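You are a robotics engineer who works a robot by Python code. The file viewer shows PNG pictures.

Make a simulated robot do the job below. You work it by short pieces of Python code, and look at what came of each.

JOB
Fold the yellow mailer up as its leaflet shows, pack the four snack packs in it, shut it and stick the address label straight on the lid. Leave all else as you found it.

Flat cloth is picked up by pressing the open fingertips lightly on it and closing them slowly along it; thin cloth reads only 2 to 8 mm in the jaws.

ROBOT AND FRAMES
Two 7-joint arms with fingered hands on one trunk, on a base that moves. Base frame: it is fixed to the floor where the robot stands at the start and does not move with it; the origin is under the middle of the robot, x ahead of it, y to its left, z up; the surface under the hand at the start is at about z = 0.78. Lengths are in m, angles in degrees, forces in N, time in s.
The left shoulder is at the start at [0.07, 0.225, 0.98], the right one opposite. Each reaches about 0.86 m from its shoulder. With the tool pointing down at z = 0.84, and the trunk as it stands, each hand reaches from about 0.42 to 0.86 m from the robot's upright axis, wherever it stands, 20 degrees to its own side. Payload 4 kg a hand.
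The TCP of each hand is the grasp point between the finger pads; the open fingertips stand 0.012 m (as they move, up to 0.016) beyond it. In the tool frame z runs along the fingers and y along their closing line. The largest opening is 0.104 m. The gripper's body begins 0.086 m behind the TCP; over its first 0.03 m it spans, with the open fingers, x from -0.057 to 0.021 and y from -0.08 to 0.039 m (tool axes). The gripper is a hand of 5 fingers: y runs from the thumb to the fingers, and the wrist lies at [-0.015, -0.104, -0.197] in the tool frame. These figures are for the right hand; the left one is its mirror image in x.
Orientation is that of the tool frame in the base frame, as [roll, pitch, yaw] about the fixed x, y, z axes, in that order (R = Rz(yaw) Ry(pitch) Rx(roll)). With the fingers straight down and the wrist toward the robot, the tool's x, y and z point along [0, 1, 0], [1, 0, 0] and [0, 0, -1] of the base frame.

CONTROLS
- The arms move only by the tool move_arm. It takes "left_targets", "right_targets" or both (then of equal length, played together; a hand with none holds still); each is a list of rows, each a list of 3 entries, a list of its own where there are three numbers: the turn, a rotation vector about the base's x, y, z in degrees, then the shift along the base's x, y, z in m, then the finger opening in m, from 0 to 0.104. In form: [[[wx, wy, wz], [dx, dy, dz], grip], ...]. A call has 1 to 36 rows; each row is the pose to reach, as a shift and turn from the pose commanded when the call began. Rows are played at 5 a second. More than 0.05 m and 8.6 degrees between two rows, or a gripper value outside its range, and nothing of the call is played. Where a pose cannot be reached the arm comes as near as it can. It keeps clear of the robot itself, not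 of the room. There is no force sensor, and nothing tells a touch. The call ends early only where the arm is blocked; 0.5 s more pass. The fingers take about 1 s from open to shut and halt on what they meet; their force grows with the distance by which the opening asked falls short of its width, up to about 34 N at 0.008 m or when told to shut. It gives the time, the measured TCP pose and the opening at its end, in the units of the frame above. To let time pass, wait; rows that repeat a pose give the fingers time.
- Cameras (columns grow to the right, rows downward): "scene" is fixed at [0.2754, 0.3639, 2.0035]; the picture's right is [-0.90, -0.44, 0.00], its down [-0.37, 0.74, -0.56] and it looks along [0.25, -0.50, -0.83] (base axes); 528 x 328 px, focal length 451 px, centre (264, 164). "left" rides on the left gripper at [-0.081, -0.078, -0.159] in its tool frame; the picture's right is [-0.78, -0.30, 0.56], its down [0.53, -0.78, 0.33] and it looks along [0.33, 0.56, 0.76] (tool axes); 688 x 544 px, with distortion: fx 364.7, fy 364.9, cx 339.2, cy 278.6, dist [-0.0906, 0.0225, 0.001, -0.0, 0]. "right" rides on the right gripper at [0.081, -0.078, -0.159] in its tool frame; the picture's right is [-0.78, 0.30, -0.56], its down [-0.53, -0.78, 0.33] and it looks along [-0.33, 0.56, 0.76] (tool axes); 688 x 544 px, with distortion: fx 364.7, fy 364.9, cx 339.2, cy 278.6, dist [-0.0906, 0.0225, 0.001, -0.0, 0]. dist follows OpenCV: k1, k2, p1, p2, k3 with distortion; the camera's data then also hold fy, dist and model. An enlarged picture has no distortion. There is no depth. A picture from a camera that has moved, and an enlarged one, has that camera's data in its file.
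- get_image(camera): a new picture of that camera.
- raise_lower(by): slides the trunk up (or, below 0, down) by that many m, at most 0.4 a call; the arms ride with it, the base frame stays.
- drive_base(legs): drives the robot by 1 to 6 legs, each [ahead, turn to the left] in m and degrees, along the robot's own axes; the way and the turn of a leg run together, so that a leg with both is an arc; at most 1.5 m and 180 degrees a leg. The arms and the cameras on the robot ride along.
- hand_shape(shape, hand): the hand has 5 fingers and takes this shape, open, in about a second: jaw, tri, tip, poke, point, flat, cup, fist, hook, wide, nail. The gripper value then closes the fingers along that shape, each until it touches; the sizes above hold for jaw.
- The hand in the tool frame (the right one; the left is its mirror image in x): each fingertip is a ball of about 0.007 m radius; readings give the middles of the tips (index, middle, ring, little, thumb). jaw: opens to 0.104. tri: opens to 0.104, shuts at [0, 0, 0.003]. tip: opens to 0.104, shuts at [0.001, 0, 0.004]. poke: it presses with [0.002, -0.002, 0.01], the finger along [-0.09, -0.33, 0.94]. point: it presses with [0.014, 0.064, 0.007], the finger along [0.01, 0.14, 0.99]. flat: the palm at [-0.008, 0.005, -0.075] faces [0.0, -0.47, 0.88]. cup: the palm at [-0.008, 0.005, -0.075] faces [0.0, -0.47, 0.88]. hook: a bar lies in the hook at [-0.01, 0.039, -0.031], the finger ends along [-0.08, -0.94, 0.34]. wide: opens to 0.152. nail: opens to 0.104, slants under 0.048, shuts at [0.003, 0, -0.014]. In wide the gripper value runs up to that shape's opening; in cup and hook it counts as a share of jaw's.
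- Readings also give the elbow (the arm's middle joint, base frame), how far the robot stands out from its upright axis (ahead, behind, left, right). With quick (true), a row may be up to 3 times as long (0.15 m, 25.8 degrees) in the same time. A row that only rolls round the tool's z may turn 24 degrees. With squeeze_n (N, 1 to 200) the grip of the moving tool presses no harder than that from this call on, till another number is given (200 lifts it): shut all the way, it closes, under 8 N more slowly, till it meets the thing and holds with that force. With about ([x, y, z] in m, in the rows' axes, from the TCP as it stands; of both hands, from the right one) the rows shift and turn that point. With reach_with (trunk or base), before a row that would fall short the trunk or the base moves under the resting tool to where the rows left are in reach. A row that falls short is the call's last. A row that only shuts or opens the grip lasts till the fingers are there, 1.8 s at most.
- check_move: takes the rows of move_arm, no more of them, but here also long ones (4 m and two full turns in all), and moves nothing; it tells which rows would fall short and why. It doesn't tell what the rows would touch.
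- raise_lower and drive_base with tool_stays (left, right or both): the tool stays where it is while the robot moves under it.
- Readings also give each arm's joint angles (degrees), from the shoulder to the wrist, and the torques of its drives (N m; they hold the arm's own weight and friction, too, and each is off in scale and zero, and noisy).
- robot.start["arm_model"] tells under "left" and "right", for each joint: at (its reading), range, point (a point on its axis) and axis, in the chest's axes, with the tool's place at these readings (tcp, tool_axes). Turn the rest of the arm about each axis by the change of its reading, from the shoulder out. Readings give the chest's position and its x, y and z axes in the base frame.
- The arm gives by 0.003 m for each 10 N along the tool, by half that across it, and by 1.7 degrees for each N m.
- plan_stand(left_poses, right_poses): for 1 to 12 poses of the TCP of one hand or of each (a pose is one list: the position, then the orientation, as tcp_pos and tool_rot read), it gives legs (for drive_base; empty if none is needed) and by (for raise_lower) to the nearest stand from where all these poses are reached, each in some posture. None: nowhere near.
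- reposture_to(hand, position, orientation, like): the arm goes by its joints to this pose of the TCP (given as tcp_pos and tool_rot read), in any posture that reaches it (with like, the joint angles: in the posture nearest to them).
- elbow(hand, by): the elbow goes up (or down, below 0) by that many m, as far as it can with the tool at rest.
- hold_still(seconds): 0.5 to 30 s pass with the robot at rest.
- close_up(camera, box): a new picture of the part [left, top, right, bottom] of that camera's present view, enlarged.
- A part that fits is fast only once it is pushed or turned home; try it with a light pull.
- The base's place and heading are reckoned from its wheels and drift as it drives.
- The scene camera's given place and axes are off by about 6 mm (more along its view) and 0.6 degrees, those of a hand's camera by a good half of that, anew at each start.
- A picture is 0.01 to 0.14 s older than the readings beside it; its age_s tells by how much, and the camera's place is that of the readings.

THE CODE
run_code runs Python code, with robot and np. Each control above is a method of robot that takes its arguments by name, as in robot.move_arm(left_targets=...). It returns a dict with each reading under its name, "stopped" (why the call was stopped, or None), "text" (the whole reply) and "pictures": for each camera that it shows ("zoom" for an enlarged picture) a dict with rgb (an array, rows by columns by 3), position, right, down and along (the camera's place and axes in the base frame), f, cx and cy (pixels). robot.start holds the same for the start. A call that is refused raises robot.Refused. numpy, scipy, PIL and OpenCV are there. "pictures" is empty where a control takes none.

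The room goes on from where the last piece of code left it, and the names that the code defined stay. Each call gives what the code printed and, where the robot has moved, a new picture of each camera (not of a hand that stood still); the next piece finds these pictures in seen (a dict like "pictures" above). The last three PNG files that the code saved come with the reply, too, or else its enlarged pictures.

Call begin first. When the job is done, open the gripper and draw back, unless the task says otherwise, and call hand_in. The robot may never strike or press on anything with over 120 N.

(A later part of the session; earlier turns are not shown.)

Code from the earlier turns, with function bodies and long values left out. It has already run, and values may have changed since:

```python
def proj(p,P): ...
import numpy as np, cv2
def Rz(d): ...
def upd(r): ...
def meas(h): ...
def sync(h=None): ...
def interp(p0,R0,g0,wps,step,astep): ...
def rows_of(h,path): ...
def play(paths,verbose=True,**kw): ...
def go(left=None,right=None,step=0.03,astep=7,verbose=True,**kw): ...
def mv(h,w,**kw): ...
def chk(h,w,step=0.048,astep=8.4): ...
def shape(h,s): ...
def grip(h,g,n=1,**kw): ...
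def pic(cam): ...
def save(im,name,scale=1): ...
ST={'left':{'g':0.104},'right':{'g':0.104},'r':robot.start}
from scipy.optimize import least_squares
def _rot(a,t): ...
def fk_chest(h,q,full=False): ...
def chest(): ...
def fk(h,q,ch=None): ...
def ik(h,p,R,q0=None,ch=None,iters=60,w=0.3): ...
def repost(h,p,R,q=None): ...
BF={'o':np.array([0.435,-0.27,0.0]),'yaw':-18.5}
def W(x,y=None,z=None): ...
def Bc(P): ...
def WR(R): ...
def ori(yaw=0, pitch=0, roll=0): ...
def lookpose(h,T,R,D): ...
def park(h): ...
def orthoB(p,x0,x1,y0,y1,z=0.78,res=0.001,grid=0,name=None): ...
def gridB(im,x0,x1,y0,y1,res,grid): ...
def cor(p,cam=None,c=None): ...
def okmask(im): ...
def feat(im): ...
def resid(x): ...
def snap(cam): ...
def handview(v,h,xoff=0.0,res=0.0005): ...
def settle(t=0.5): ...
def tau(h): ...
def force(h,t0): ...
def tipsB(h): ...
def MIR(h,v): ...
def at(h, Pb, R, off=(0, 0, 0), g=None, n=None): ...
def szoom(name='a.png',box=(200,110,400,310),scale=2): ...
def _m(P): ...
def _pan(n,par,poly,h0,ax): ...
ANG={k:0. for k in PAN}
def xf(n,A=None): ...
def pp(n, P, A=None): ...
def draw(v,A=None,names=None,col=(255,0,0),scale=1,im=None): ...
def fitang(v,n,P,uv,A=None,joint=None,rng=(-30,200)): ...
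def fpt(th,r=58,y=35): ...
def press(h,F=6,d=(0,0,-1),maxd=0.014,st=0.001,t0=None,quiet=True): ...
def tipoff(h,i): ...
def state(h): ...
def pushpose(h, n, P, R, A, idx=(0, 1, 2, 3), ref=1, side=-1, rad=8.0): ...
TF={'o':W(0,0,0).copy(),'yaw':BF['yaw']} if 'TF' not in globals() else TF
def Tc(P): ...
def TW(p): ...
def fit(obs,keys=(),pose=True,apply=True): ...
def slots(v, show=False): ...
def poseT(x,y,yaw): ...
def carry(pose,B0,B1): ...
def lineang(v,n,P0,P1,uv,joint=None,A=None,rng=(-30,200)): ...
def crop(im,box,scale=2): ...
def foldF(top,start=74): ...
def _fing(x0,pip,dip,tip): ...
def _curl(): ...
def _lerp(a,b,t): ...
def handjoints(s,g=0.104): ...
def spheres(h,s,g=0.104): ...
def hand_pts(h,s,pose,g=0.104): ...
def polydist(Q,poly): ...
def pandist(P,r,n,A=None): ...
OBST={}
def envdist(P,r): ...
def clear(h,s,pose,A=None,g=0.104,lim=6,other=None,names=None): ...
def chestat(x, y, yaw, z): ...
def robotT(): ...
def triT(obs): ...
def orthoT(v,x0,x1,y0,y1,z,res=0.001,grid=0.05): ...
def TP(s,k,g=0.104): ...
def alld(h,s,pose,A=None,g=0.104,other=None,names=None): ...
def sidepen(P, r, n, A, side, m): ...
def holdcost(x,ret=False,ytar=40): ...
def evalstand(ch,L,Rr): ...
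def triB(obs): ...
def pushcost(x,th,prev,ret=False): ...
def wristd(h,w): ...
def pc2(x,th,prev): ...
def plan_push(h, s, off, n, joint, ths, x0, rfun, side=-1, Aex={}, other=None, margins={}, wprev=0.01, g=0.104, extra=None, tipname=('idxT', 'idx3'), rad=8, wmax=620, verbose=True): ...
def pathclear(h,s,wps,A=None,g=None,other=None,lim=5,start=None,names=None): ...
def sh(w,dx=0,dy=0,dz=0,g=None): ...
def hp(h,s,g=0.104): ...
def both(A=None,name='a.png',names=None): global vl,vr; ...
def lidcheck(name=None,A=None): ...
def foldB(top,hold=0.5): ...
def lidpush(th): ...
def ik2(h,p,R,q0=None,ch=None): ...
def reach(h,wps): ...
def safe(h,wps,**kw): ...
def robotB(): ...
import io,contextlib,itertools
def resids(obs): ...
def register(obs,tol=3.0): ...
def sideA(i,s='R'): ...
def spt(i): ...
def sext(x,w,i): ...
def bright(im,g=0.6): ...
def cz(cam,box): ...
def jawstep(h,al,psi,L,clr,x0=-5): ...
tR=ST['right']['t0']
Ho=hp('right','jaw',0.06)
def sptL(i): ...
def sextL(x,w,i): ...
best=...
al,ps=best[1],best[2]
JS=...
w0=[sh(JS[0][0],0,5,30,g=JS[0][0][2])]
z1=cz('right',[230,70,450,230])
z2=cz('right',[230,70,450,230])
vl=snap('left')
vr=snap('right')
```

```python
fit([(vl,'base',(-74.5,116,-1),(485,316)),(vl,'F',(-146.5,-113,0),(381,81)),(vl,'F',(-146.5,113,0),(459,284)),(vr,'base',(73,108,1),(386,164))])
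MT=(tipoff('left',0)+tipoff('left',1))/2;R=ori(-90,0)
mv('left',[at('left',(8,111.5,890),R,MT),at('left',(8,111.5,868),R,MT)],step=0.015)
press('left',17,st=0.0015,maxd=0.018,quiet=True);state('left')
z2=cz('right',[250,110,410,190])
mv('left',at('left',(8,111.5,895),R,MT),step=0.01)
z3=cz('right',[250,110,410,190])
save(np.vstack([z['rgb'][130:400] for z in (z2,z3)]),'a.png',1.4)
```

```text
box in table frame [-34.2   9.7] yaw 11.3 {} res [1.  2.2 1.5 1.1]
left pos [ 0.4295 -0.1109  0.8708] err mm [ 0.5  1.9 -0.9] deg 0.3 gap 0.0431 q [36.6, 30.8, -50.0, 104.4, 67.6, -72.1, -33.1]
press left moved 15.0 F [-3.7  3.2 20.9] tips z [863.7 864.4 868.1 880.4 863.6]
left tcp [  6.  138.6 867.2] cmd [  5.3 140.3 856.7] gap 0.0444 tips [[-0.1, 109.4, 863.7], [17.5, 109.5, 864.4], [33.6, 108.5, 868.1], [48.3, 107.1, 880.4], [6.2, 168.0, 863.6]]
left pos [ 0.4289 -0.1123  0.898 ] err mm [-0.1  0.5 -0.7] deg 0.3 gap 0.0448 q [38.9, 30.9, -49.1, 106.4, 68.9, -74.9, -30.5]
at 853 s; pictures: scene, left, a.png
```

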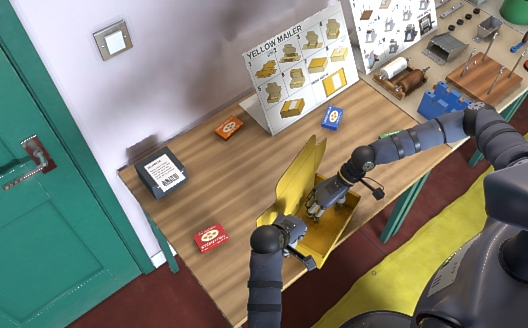

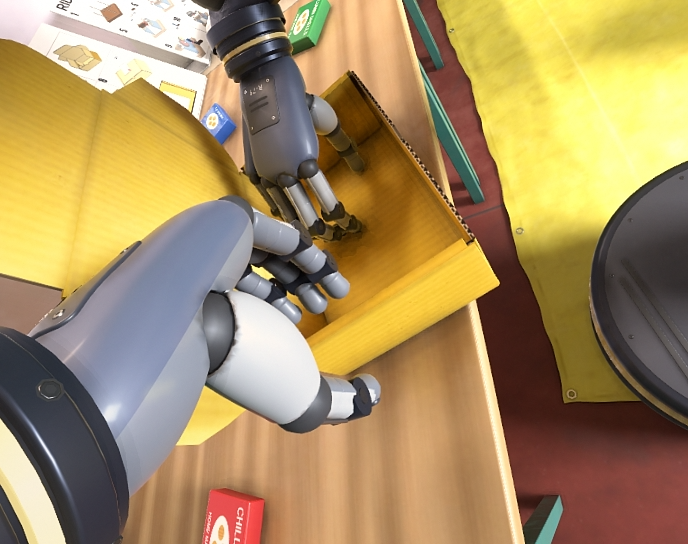

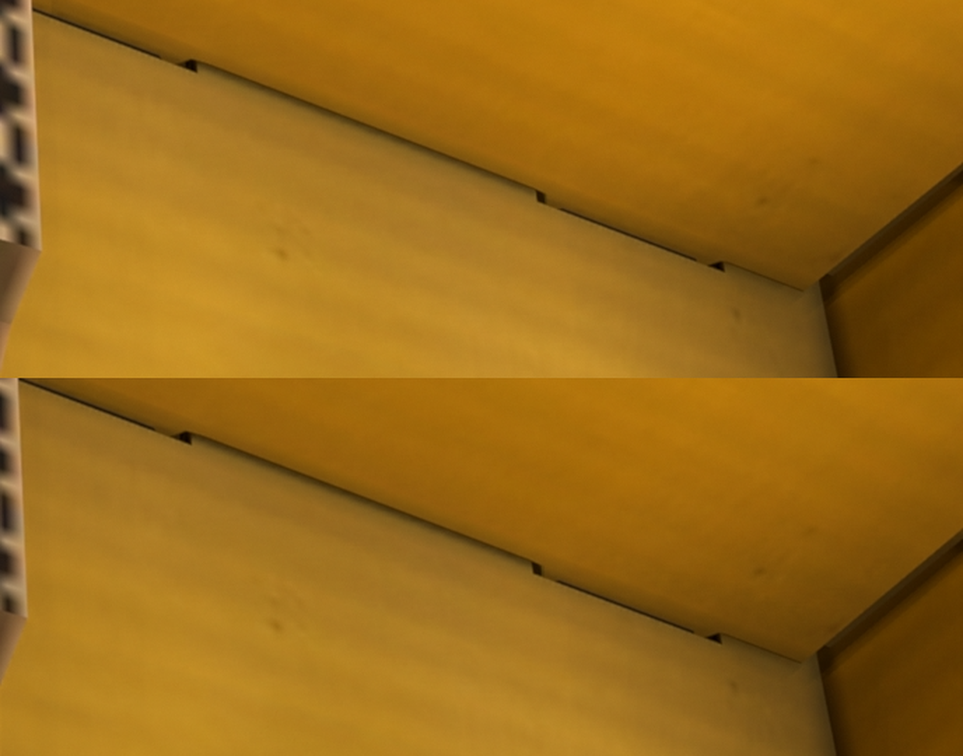

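```python
mv('left',[at('left',(8,108.5,880),R,MT),at('left',(8,108.5,864),R,MT)],step=0.01)
settle(0.6);t0=tau('left');z0=tipsB('left')[0,2]
for i in range(12):
    mv('left',(ST['left']['p']+[0,0,-0.0015],None),verbose=False);settle()
    F=force('left',t0);T=tipsB('left');print(i,np.round(F,1),T[0],T[1])
    if F[2]>27 or T[0,2]<858: break
mv('left',at('left',(8,106,895),R,MT),step=0.01)
z3=cz('right',[250,110,410,190]);save(z3['rgb'][130:400],'a.png',1.4)
```

```text
left pos [ 0.4288 -0.1172  0.8669] err mm [ 0.2 -1.4 -0.8] deg 0.3 gap 0.045 q [36.8, 30.0, -50.5, 103.3, 67.1, -71.8, -33.3]
0 [ 1.6 -1.6  1.9] [ -0.9 106.  862.8] [ 16.2 106.6 863.7]
1 [ 1.2 -1.3  2.9] [ -0.5 105.9 863.9] [ 16.5 106.4 864.8]
2 [-0.6 -1.1  6.3] [  0.2 105.4 863.1] [ 17.7 106.6 863.2]
3 [ 0.3 -0.3  6.7] [  0.6 105.7 863.1] [ 18.1 106.8 863.3]
4 [ 0.2 -0.4 10.2] [  0.6 105.7 863.1] [ 17.6 106.5 863.7]
5 [-0.1 -1.2 11.4] [  0.7 105.7 863. ] [ 17.6 106.5 863.7]
6 [-0.9  0.7 14.4] [ -0.8 105.1 863.2] [ 15.9 106.  864.4]
7 [-2.4  1.  18.3] [ -0.5 105.  863.2] [ 16.2 105.9 864.4]
8 [-4.6  2.2 22.1] [  0.8 105.6 862.3] [ 18.2 106.  862.7]
9 [-4.6  2.1 23. ] [  1.  105.4 862.1] [ 18.4 105.8 862.6]
10 [-5.   2.1 24.1] [  0.8 105.8 861.9] [ 18.2 106.3 862.4]
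11 [-5.6  3.2 28.1] [ -0.6 104.7 861.9] [ 16.6 105.8 864. ]
left pos [ 0.429  -0.1186  0.8979] err mm [ 0.7 -0.3 -0.8] deg 0.3 gap 0.0453 q [39.3, 30.0, -49.6, 105.9, 68.3, -74.9, -30.1]
at 869 s; pictures: scene, left, a.png
```

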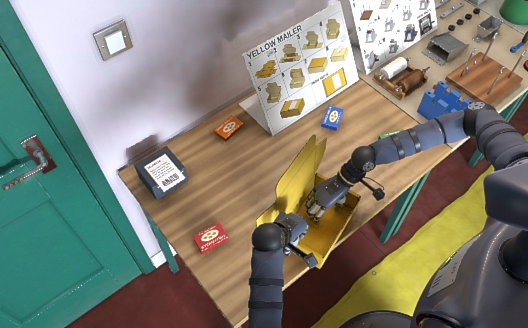

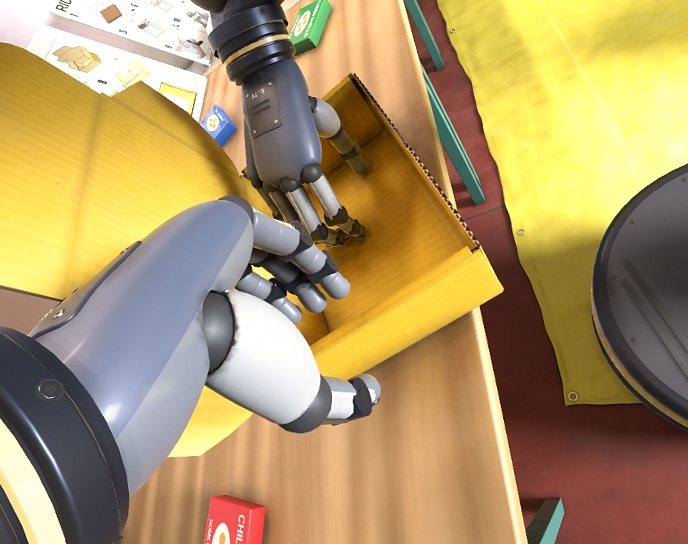

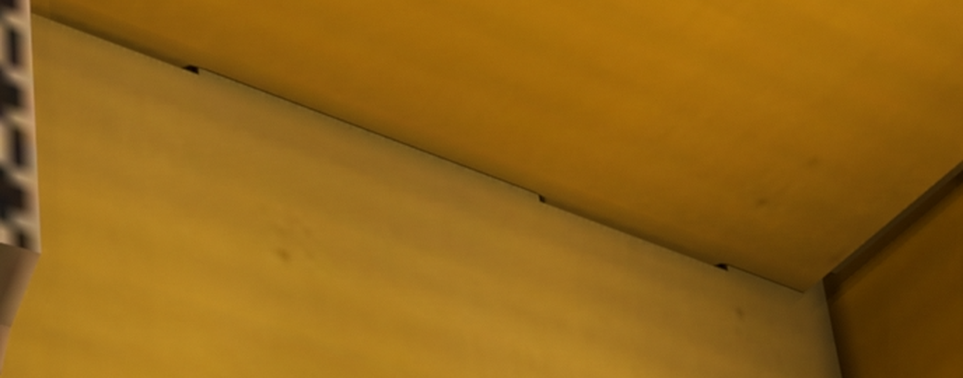

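```python
mv('left',[(W(-0.03,0.22,0.93),ori(-75,0)),(W(-0.04,0.30,0.95),ori(-60,0))],step=0.025)
w=[sh((ST['right']['p'],ST['right']['R']),0,0,90),at('right',(-10,-112.5,890),ori(90,0),g=0.04),at('right',(-10,-112.5,835),ori(90,0))]
print(pathclear('right','jaw',w));safe('right',w,step=0.02)
grip('right',0.0,squeeze_n=16);settle(0.6)
B0=dict(BF);p0=(ST['right']['p']+[0,0,0.001],ST['right']['R'].copy());c0=np.r_[Tc(BF['o'])[:2]*1000,BF['yaw']-TF['yaw']]
Bs=[poseT(*(c0+(np.array([5,-60,-9.0])-c0)*t)) for t in np.linspace(0,1,6)]
w=[carry(p0,B0,b) for b in Bs];t=chk('right',w);print(t[:200])
if 'fall short' not in t:
    mv('right',w,step=0.008,astep=2);BF.update(Bs[-1])
    mv('right',(None,None,0.04),squeeze_n=200);settle()
    mv('right',[sh((ST['right']['p'],ST['right']['R']),0,0,60),(W(-0.04,-0.19,0.95),ori(60,0))],step=0.02)
    mv('left',(W(-0.04,0.20,0.96),ori(-55,0)));both()
```

```text
left pos [0.4053 0.0502 0.9496] err mm [ 0.3 -1.3 -0.4] deg 0.3 gap 0.0453 q [18.0, 64.2, -27.5, 133.1, 69.0, -64.1, -3.9]
base:thT=5@1/28
right pos [ 0.3802 -0.3616  0.8343] err mm [-0.3 -0.2 -0.7] deg 0.2 gap 0.0404 q [53.2, 54.6, -75.3, 93.1, 104.2, -58.8, -71.5]
right pos [ 0.3806 -0.3615  0.8348] err mm [ 0.1 -0.1 -0.2] deg 0.3 gap 0.0037 q [53.3, 54.7, -75.2, 93.3, 104.2, -58.8, -71.3]
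every row is in reach
right fingertips at the last pose, as now bent (base frame): [[0.356, -0.414, 0.832], [0.371, -0.423, 0.832], [0.386, -0.431, 0.837], [0.397, -0.439, 0.848], [0.352, -0.434, 0.83
right pos [ 0.3587 -0.4239  0.8345] err mm [ 0.2  0.7 -1.5] deg 0.3 gap 0.0017 q [47.9, 66.5, -72.7, 98.2, 104.3, -47.7, -61.0]
right pos [ 0.3589 -0.4235  0.8344] err mm [ 0.4  1.1 -1.6] deg 0.3 gap 0.0398 q [47.9, 66.5, -72.7, 98.2, 104.2, -47.7, -61.0]
right pos [ 0.2958 -0.4773  0.9502] err mm [0.1 1.8 0.2] deg 0.2 gap 0.0401 q [49.5, 93.5, -68.5, 121.5, 97.2, -37.8, -25.0]
left pos [ 0.4796 -0.1344  0.9591] err mm [ 1.7 -0.1 -0.9] deg 0.2 gap 0.0453 q [47.0, 26.6, -46.8, 103.4, 64.0, -78.9, -14.4]
at 887 s; pictures: scene, right, left, a.png
```

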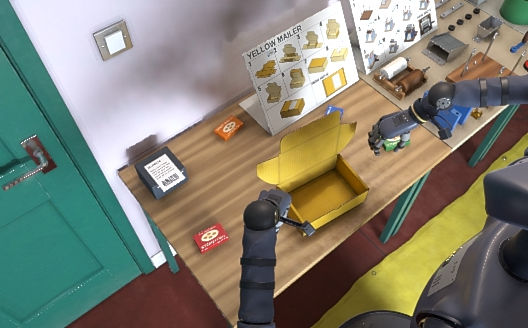

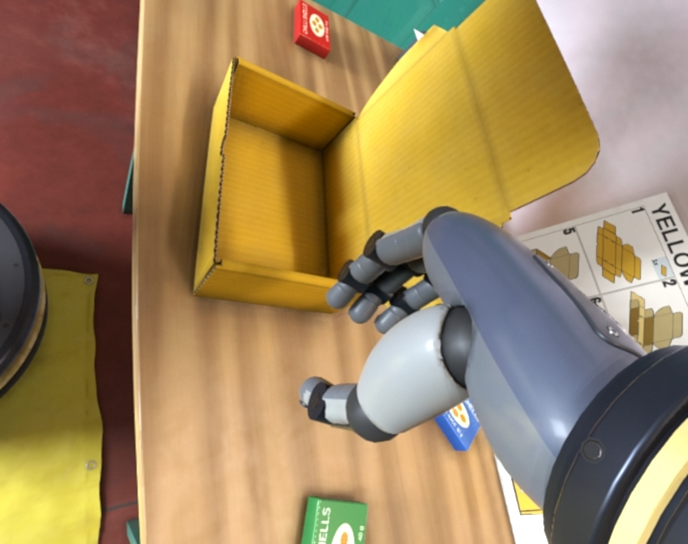

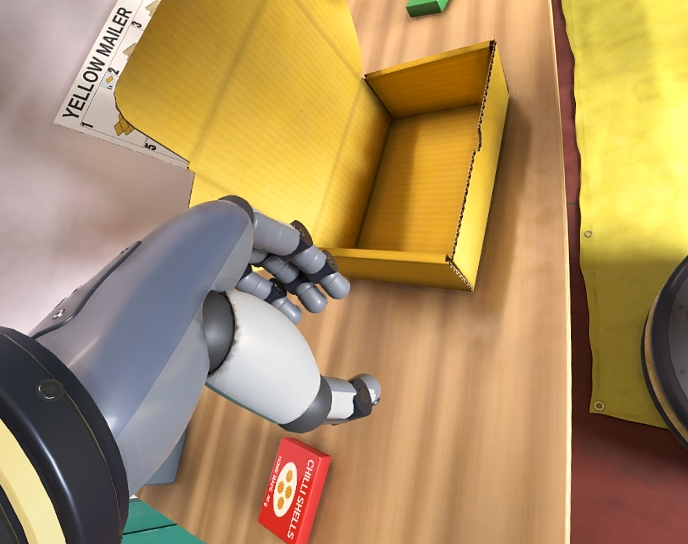

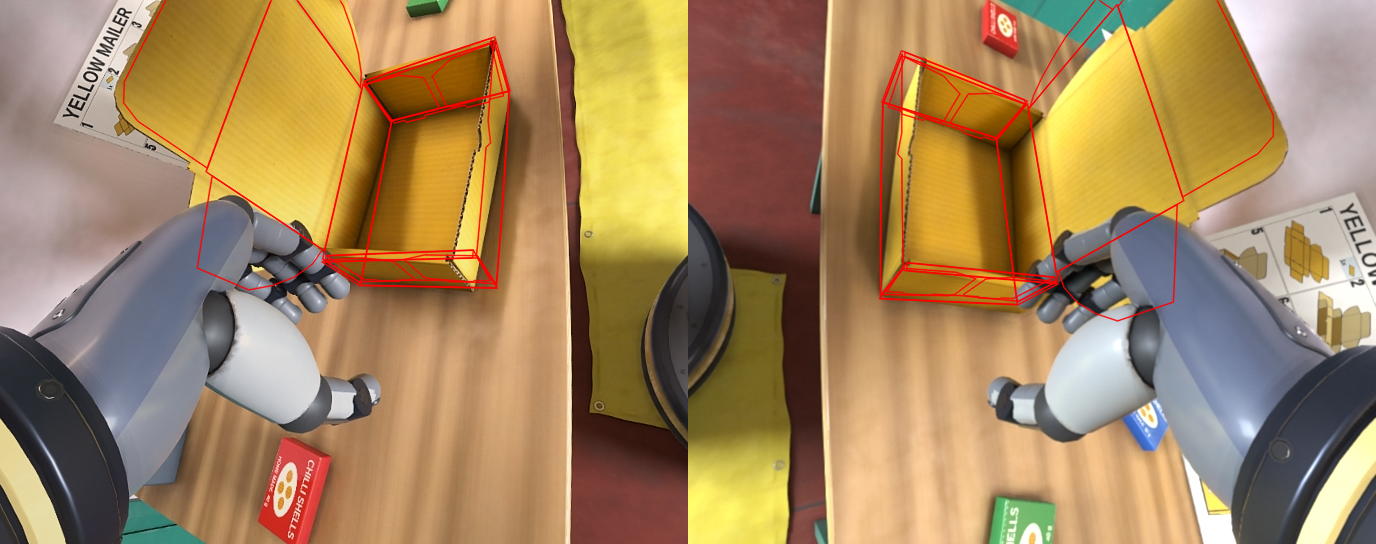

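```python
lib16=r'''
HUE={'red':lambda h,s,v:((h<6)|(h>170))&(s>140)&(v>95),'green':lambda h,s,v:(h>45)&(h<78)&(s>90)&(v>45),'blue':lambda h,s,v:(h>100)&(h<122)&(s>120)&(v>70),'orange':lambda h,s,v:(h>4)&(h<14)&(s>175)&(v>110)}
DIRS=np.array([[np.cos(a),np.sin(a)] for a in np.linspace(0,2*np.pi,32,endpoint=False)])
SG=np.array(list(itertools.product((-1,1),repeat=3)))
def packpts(x,dims): return TW((np.array([x[0],x[1],781.3+dims[2]/2])+(SG*np.array(dims)/2)@Rz(x[2]).T)/1000)
def packsil(v,k,guess):
    hsv=cv2.cvtColor(np.ascontiguousarray(v['rgb']),cv2.COLOR_RGB2HSV).astype(int);m=HUE[k](hsv[...,0],hsv[...,1],hsv[...,2]).astype(np.uint8)
    roi=np.zeros_like(m);uv=proj(v,packpts(guess,(100,130,40)));cv2.fillConvexPoly(roi,cv2.convexHull(uv.astype(np.int32)),1)
    m=cv2.morphologyEx(cv2.morphologyEx(m*roi,cv2.MORPH_OPEN,np.ones((3,3),np.uint8)),cv2.MORPH_CLOSE,np.ones((7,7),np.uint8))
    n,lab,st,_=cv2.connectedComponentsWithStats(m);P=np.argwhere(lab==1+np.argmax(st[1:,4]))[:,::-1]
    return (P@DIRS.T).max(0)+0.5
def fitpack(views,k,guess,dims=None):
    S=[packsil(v,k,guess) for v in views]
    def f(x): return np.concatenate([(proj(v,packpts(x,dims or x[3:]))@DIRS.T).max(0)-s for v,s in zip(views,S)])
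    s=least_squares(f,list(guess)+([] if dims else [58,87,25]),loss='soft_l1')
    print(k,np.round(s.x,1),'rms px',round(float(np.sqrt((s.fun**2).mean())),2));OBST[k]=(np.array([s.x[0],s.x[1],794.]),Rz(s.x[2]),np.array([30,45,13.]));return s.x
def oriT(yaw,pitch=0,roll=0): return Rz(TF['yaw']-BF['yaw'])@ori(yaw,pitch,roll)
def atT(h,P,R,off=(0,0,0),g=None): return (TW(np.array(P,float)/1000)-R@MIR(h,off),R,g,None)
'''
open('lib16.py','w').write(lib16);exec(lib16)
fit([(vl,'base',(-74.5,116,-1),(473,291)),(vl,'F',(-146.5,-113,0),(494,41)),(vl,'base',(73,-108,1),(392,118)),(vr,'base',(-74.5,-116,-1),(195,295)),(vr,'F',(-146.5,113,0),(235,58)),(vr,'base',(73,108,1),(323,151))])
r=upd(robot.drive_base(legs=[[0,-19],[0.045,0]],tool_stays='both'));print(r['stopped']);settle(1);sync();print(robotT(),robotB())
VR=[];VG=[]
for yaw,pit in ((-55,-5),(-25,0)):
    R=oriT(yaw,pit);safe('left',[(lookpose('left',TW([0.152,0.268,0.79]),R,0.30),R)],verbose=False);VR.append(snap('left'))
for yaw,pit in ((45,-5),(5,0)):
    R=oriT(yaw,pit);safe('right',[(lookpose('right',TW([-0.012,-0.403,0.79]),R,0.30),R)],verbose=False);VG.append(snap('right'))
xr=fitpack(VR,'red',(152,268,-19));xg=fitpack(VG,'green',(-12,-403,-25))
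```

```text
box in table frame [ 14.5 -65.1] yaw -14.27 {} res [0.9 2.  0.7 3.4 1.7 1.8]
None
(array([-454.,   50.]), -12.8, 1.2332) (array([-483.,   -4.]), np.float64(1.4))
red [157.3 264.  -14.8  55.6  88.5  15.5] rms px 5.44
green [ -13.  -409.4  -27.8   54.9   87.7   15.5] rms px 9.56
at 903 s; pictures: scene, right, left
```

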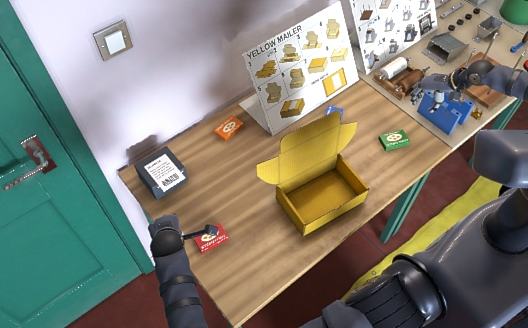

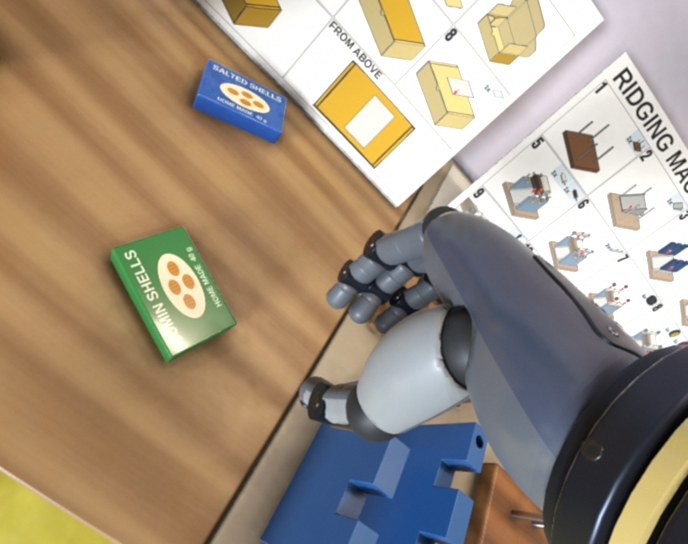

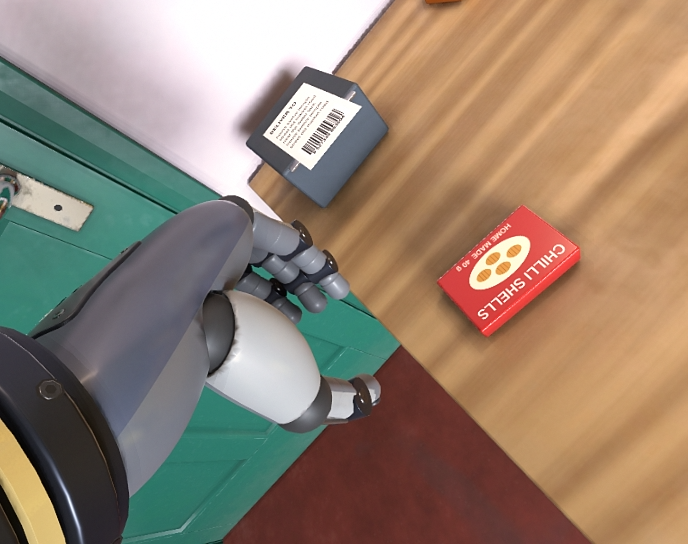

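```python
def packcrop(v,x,dims=(56,86,22),half=95,sc=3):
    c=proj(v,packpts(x,dims)).mean(0).astype(int);l,t=max(0,c[0]-half),max(0,c[1]-half)
    im=cv2.resize(np.ascontiguousarray(np.pad(v['rgb'],((0,200),(0,200),(0,0)))[t:t+2*half,l:l+2*half]),None,fx=sc,fy=sc,interpolation=cv2.INTER_CUBIC)
    uv=(proj(v,packpts(x,dims))-[l,t]+0.5)*sc-0.5
    for i in range(8):
        for j in range(i):
            if (SG[i]!=SG[j]).sum()==1: cv2.line(im,tuple(uv[i].astype(int)),tuple(uv[j].astype(int)),(0,255,255) if SG[i,2]==SG[j,2]==1 else (255,255,255),1)
    print('crop origin',l,t);return im
save(np.vstack([np.hstack([packcrop(v,(155,264,-16)) for v in VR]),np.hstack([packcrop(v,(-13,-406,-27)) for v in VG])]),'a.png')
```

```text
crop origin 408 180
crop origin 413 175
crop origin 71 194
crop origin 73 192
at 903 s; pictures: a.png
```

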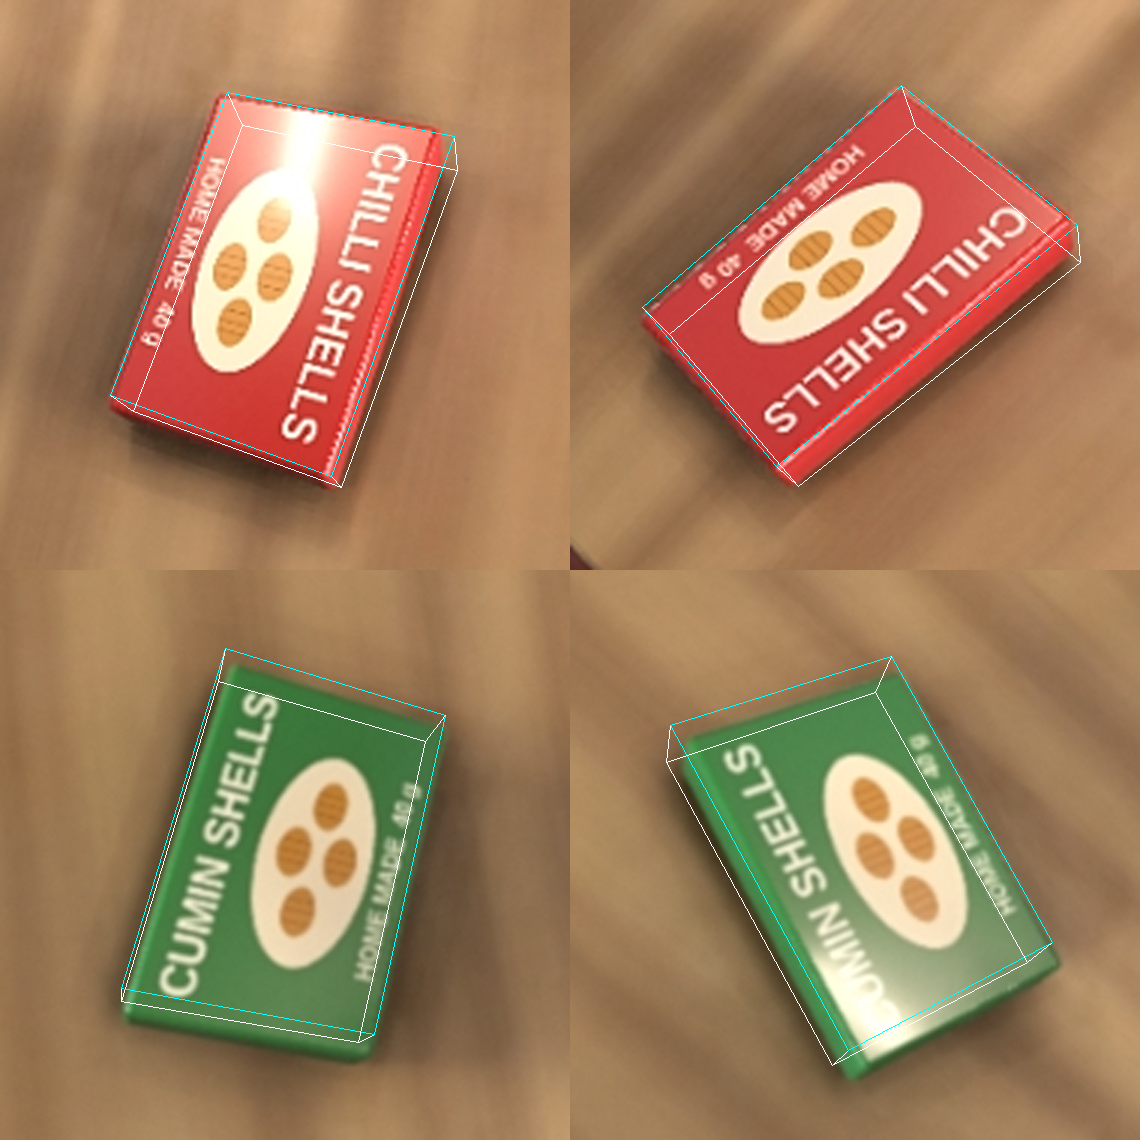

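```python
lib17=r'''
def pick(h,x,y,yaw,pitch=0,zt=796,sq=8):
    R=oriT(yaw,pitch+1)
    if not safe(h,[atT(h,(x,y,870),R,g=0.085),atT(h,(x,y,zt+6),R)],step=0.02,verbose=False): return False
    settle();e=meas(h)[0]-ST[h]['p'];mv(h,(atT(h,(x,y,zt),R)[0]-e,R),step=0.01,verbose=False);settle()
    print(h,'at',np.round(Tc(meas(h)[0])*1000,1))
    grip(h,0.03,squeeze_n=sq,verbose=False);settle(0.8);print('gap',ST['r'][h+'_finger_gap'])
    mv(h,(ST[h]['p']+[0,0,0.03],None),step=0.008,verbose=False);mv(h,(ST[h]['p']+[0,0,0.08],None),step=0.02,verbose=False);settle();print('gap',ST['r'][h+'_finger_gap'])
    return True
def place(h,x,y,z0,via):
    s=1 if h=='left' else -1;R=ori(-90*s,1)
    w=via+[at(h,(x,y,905),R),at(h,(x,y,z0+22),R)]
    print(pathclear(h,'jaw',w,g=0.055,lim=6))
    if not safe(h,w,step=0.02,astep=6,verbose=False): return False
    settle(0.6);t0=tau(h)
    for i in range(9):
        mv(h,(ST[h]['p']+[0,0,-0.0015],None),verbose=False);settle();F=force(h,t0)
        if F[2]>2.2: break
    print('set down at',np.round(Bc(meas(h)[0])*1000,1),np.round(F,1),'gap',ST['r'][h+'_finger_gap'])
    mv(h,(None,None,0.067),verbose=False,squeeze_n=200);settle(0.6)
    mv(h,at(h,(x,y,905),R),step=0.015,verbose=False);return True
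'''
open('lib17.py','w').write(lib17);exec(lib17)
pick('left',156,264,-15)
```

```text
left at [156.8 263.1 795.4]
gap 0.0485
gap 0.0486
at 913 s; pictures: scene, left
```

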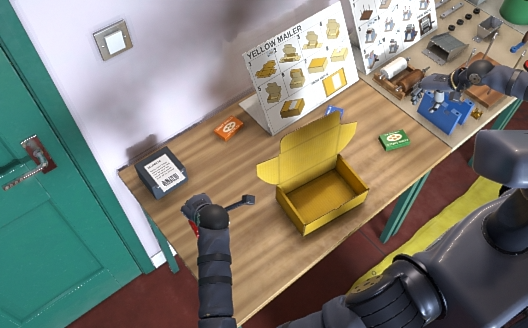

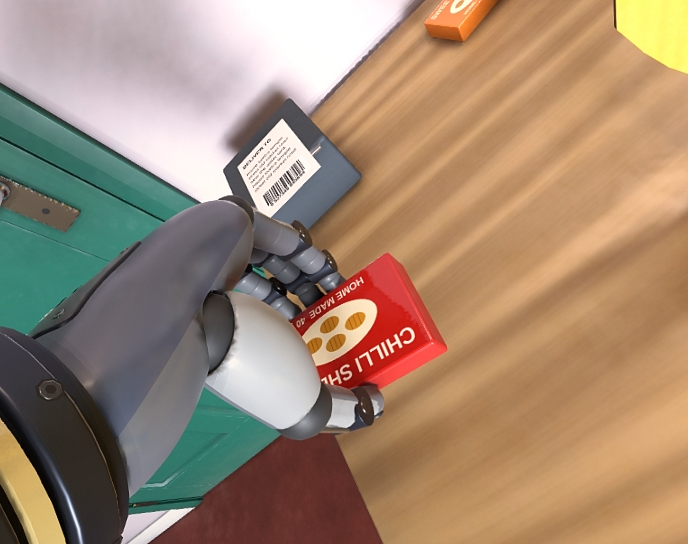

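```python
safe('left',[at('left',(-10,290,910),ori(-40,1)),at('left',(-20,170,925),ori(-85,1))],step=0.025,astep=6)
vl=snap('left');save(draw(vl,None,['base','F','B','SL','SR','TL','TR','lid','dL']),'a.png')
```

```text
left pos [ 0.5031 -0.1867  0.9261] err mm [-0.3 -2.3  1.1] deg 0.2 gap 0.0486 q [38.6, 45.2, -40.0, 104.5, 86.0, -78.1, -46.3]
at 917 s; pictures: scene, left, a.png
```

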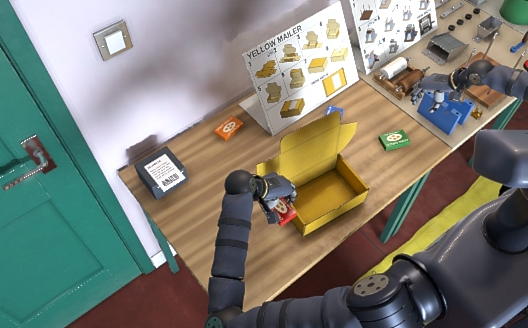

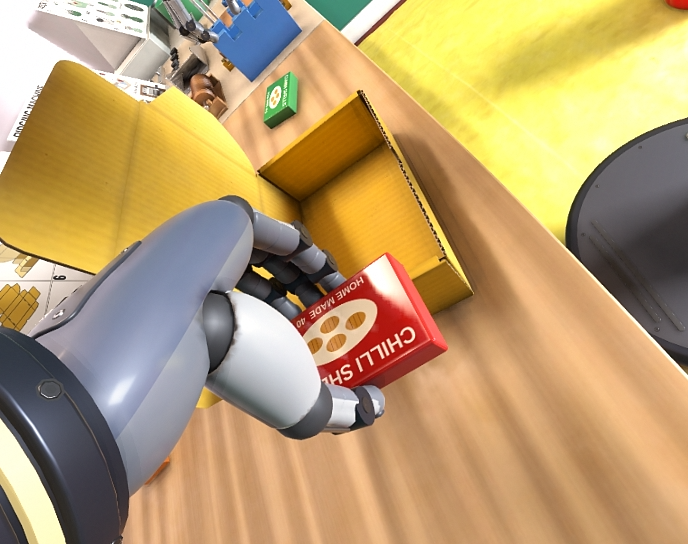

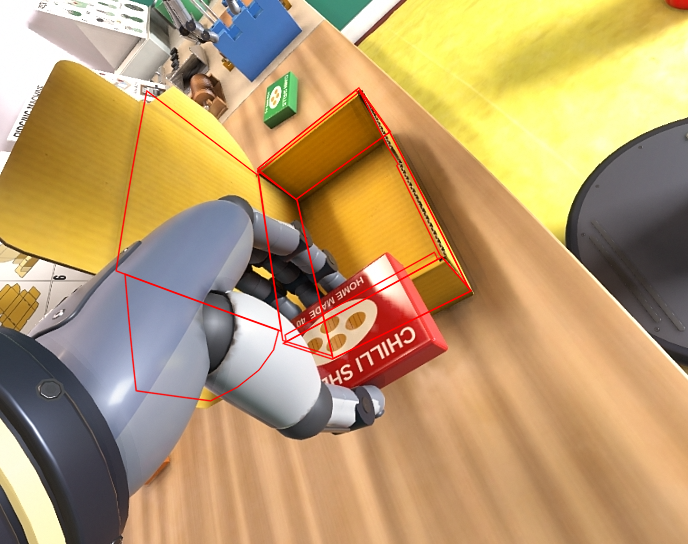

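```python
ANG['lid']=-1
place('left',0,40,783.3,[])
safe('left',[at('left',(-40,200,950),ori(-65,0))],step=0.025)
pick('right',-13,-410,-27)
```

```text
clear
set down at [  0.   39.8 798.7] [-0.1  0.6  2.9] gap 0.0497
left pos [ 0.5034 -0.1471  0.9499] err mm [ 0.4  1.2 -0.1] deg 0.2 gap 0.0678 q [31.4, 54.6, -33.2, 117.3, 79.2, -71.8, -23.9]
right at [ -14.7 -410.9  796.8]
gap 0.0486
gap 0.0486
at 941 s; pictures: scene, right, left
```

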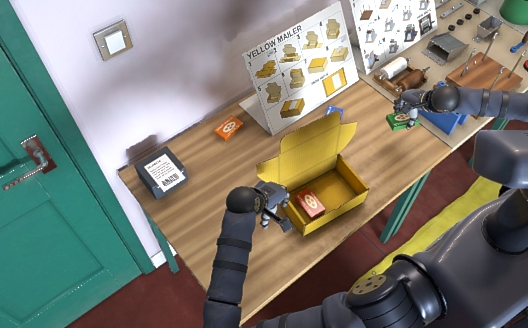

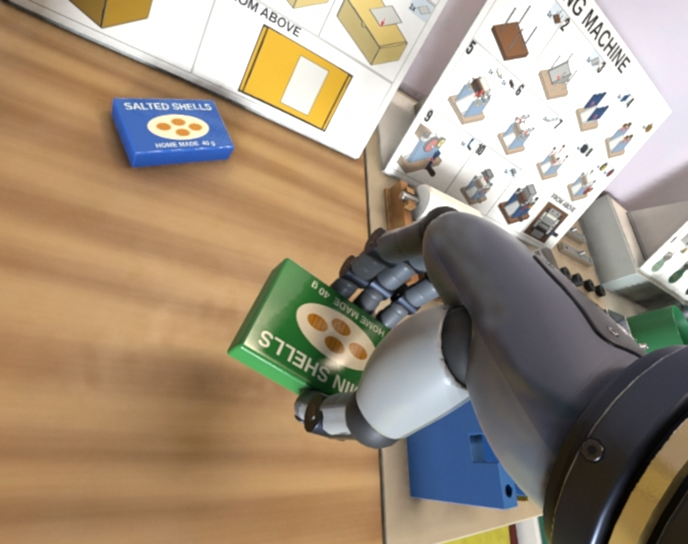

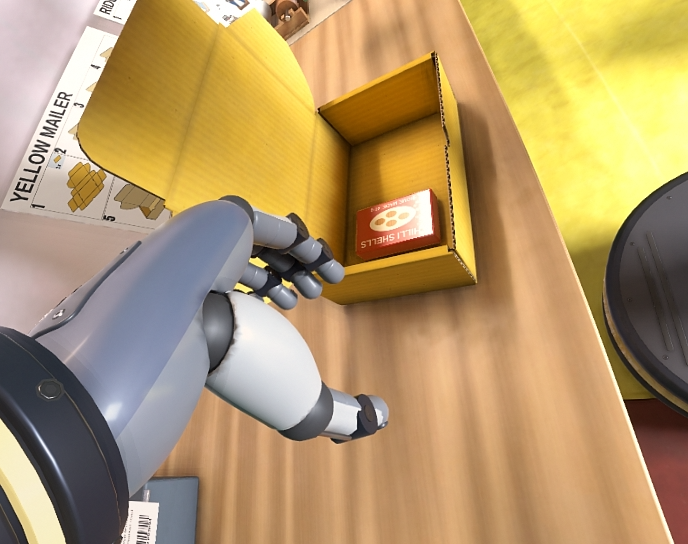

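```python
vb=snap('right');D=(54,85,22)
OBST.pop('red');OBST.pop('green')
xb=fitpack([vb,VG[1]],'blue',(192,-335,20),D)
place('right',0,-40,783.3,[at('right',(-20,-300,910),ori(25,1)),at('right',(-20,-180,915),ori(85,1))])
R=oriT(45,0);safe('right',[at('right',(-20,-200,930),ori(80,0)),(lookpose('right',TW([0.192,-0.335,0.79]),R,0.30),R)],step=0.025);vb2=snap('right')
xb=fitpack([vb,vb2],'blue',xb,D)
save(np.hstack([packcrop(v,xb,D) for v in (vb,vb2)]),'a.png')
```

```text
blue [ 193.6 -340.    25.8] rms px 1.85
clear
set down at [  3.3 -39.5 795.5] [ 0.2 -1.7  3.7] gap 0.0308
NOT PLAYED right hand would fall short: row 2 (row 2: the arm is stretched; short by 0.068 m and 4.0 degrees; no clear posture reaches the last pose from here; it does with the base 0.1 m ahead and 0.0 to the left and the trunk moved by -0.15; with reach_with the robot looks for a place from which the rows are in reach)
right fingertips at
<string>:8: RuntimeWarning: invalid value encountered in cast
Traceback (most recent call last):
  File "code106", line 7, in <module>
    xb=fitpack([vb,vb2],'blue',xb,D)
ValueError: attempt to get argmax of an empty sequence
at 961 s; pictures: scene, right
```

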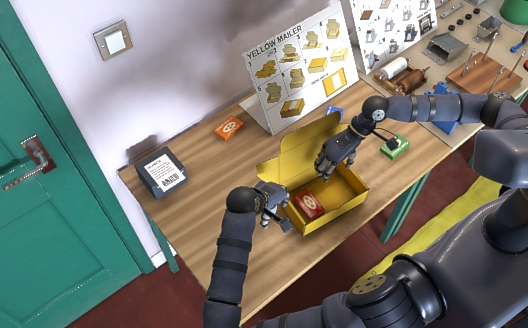

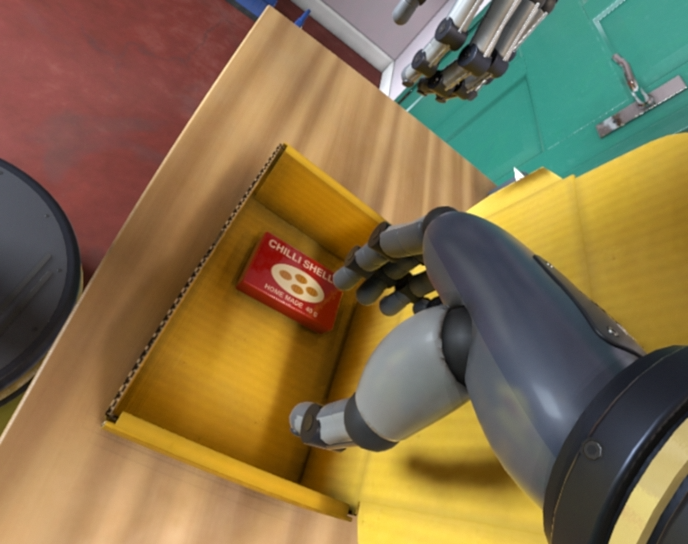

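```python
R=oriT(25,0);safe('right',[at('right',(-20,-200,930),ori(80,0)),(lookpose('right',TW([0.0,-0.39,0.79]),R,0.30),R)],step=0.025);vg=snap('right')
z=cz('scene',[365,120,425,170])
save(np.hstack([vb['rgb'],cv2.resize(z['rgb'],(688,544))]),'a.png')
```

```text
right pos [ 0.2901 -0.7331  0.9136] err mm [ 1.5 -0.9  2.7] deg 0.3 gap 0.0667 q [59.3, 67.0, -68.6, 77.7, 102.4, -49.5, -38.7]
at 966 s; pictures: scene, right, a.png
```

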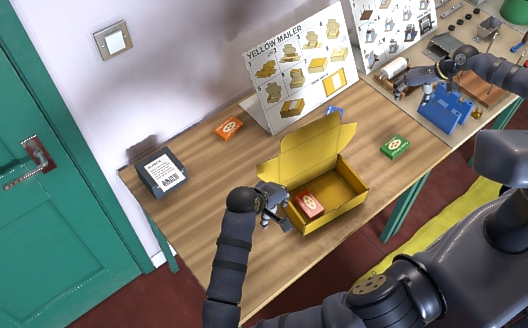

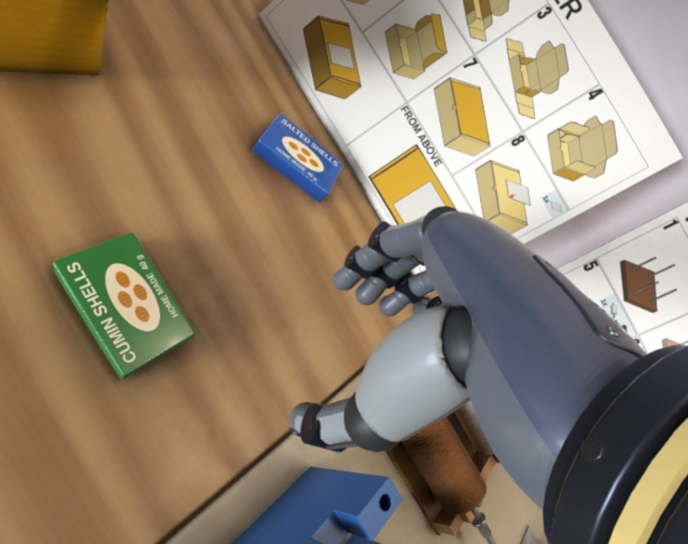

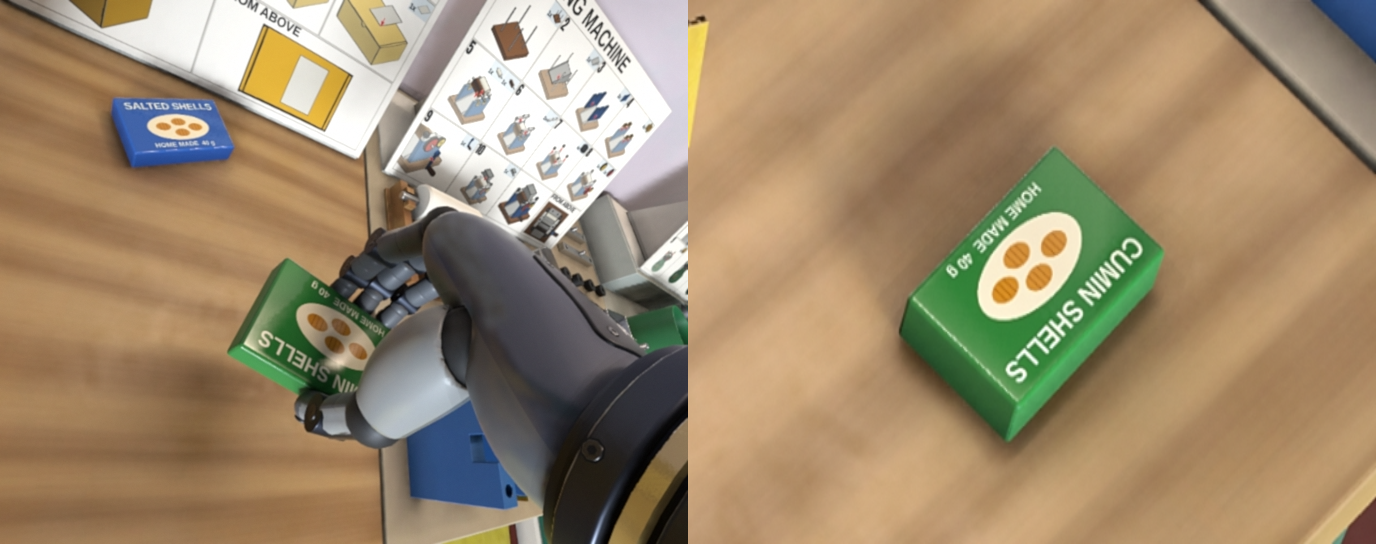

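```python
xg=fitpack([vg,z],'green',(-27,-390,-5),D);xb=fitpack([vb,vg],'blue',xb,D)
print(fitpack([vg,z],'green',xg))
save(np.hstack([packcrop(vg,xg,D),packcrop(vg,xb,D)]),'a.png')
def pick(h,x,y,yaw,pitch=0,zt=793.5,sq=15,lift=0.012):
    R=oriT(yaw,pitch+1)
    if not safe(h,[atT(h,(x,y,860),R,g=0.085),atT(h,(x,y,zt+6),R)],step=0.02,verbose=False): return False
    settle();e=meas(h)[0]-ST[h]['p'];mv(h,(atT(h,(x,y,zt),R)[0]-e,R),step=0.01,verbose=False);settle()
    print(h,'at',np.round(Tc(meas(h)[0])*1000,1))
    grip(h,0.0,squeeze_n=sq,verbose=False);settle(0.8);print('gap',ST['r'][h+'_finger_gap'],ST['r'][h+'_fingertips'])
    mv(h,(ST[h]['p']+[0,0,lift],None),step=0.006,verbose=False);settle(1);print('gap',ST['r'][h+'_finger_gap'],ST['r'][h+'_fingertips'])
    return True
pick('right',*xg)
```

```text
green [ -32.7 -387.4   -4.6] rms px 6.98
blue [ 194.  -339.8   24.9] rms px 2.1
green [ -32.6 -387.7   -4.9   53.1   85.7   20.3] rms px 6.88
[ -32.6233 -387.6569   -4.8558   53.0817   85.6595   20.3146]
crop origin 27 208
crop origin 201 63
right at [ -32.8 -387.9  793.9]
gap 0.0482 [[0.006, 0.0308, 0.0038], [-0.0113, 0.0317, 0.0047], [-0.0281, 0.031, 0.0003], [-0.0422, 0.0265, -0.0113], [-0.0006, -0.0335, 0.0029]]
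gap 0.0485 [[0.006, 0.0308, 0.0038], [-0.0113, 0.0317, 0.0047], [-0.0281, 0.031, 0.0003], [-0.0422, 0.0265, -0.0113], [-0.0006, -0.0335, 0.0029]]
at 975 s; pictures: scene, right, a.png
```

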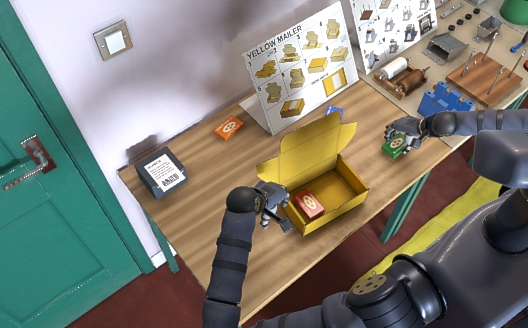

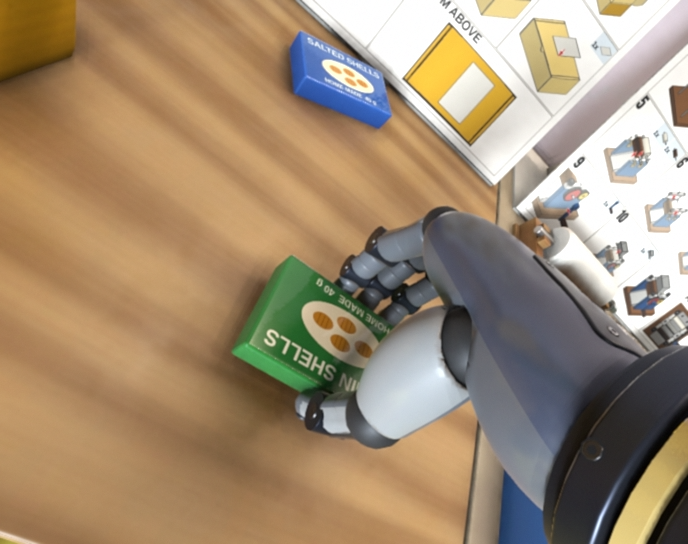

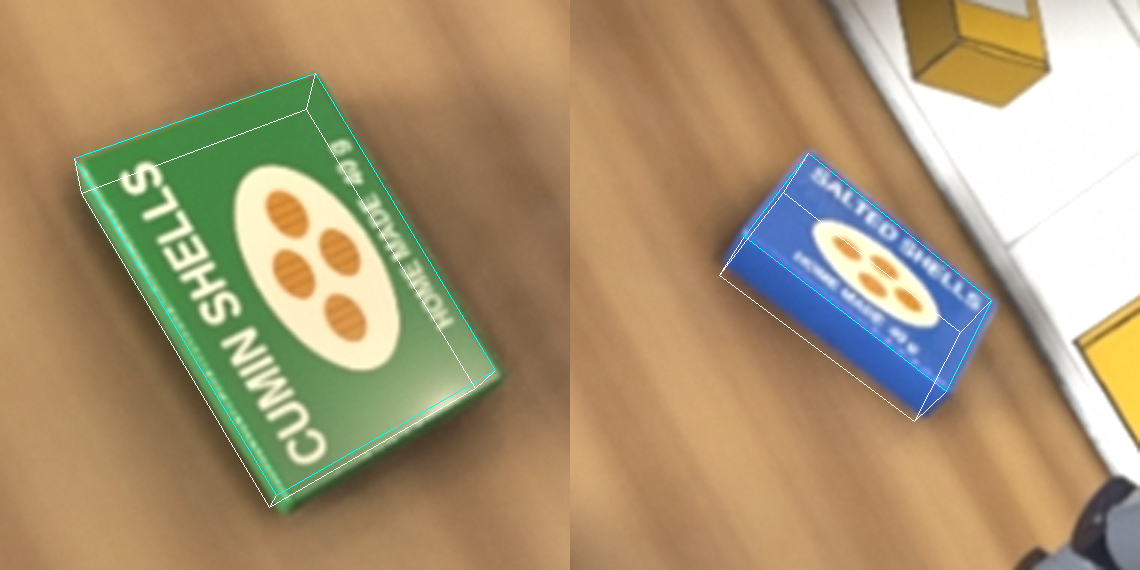

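```python
import inspect,glob
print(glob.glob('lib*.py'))
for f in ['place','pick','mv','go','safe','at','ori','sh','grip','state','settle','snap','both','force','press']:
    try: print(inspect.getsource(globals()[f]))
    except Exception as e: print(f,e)
print(state('right'),state('left'))
```

```text
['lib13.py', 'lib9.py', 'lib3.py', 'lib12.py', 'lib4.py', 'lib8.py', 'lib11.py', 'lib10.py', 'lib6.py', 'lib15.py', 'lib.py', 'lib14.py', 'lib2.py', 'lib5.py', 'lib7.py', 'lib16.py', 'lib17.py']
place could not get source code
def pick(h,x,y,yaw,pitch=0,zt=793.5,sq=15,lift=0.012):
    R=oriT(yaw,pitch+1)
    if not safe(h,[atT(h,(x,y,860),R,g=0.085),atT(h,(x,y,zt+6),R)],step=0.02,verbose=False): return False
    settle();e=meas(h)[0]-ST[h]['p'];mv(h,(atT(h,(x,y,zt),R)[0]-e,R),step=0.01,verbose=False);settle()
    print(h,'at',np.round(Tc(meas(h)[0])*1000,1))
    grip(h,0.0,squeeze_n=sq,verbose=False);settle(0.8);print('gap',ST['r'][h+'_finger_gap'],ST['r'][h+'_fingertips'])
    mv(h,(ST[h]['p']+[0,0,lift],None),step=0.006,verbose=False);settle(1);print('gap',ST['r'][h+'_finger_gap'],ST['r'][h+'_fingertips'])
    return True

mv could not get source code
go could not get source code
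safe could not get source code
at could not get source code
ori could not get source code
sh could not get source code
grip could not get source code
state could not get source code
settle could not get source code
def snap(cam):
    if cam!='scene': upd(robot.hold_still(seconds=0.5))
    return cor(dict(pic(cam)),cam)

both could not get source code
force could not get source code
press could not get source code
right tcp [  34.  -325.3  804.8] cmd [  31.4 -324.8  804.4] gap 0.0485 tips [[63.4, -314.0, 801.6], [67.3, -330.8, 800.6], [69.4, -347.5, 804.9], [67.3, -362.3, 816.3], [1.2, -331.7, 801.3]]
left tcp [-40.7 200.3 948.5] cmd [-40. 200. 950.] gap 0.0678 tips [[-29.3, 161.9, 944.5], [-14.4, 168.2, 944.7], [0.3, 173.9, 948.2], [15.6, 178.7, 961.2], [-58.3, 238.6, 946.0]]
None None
at 975 s; pictures: none, as the robot has not moved
```

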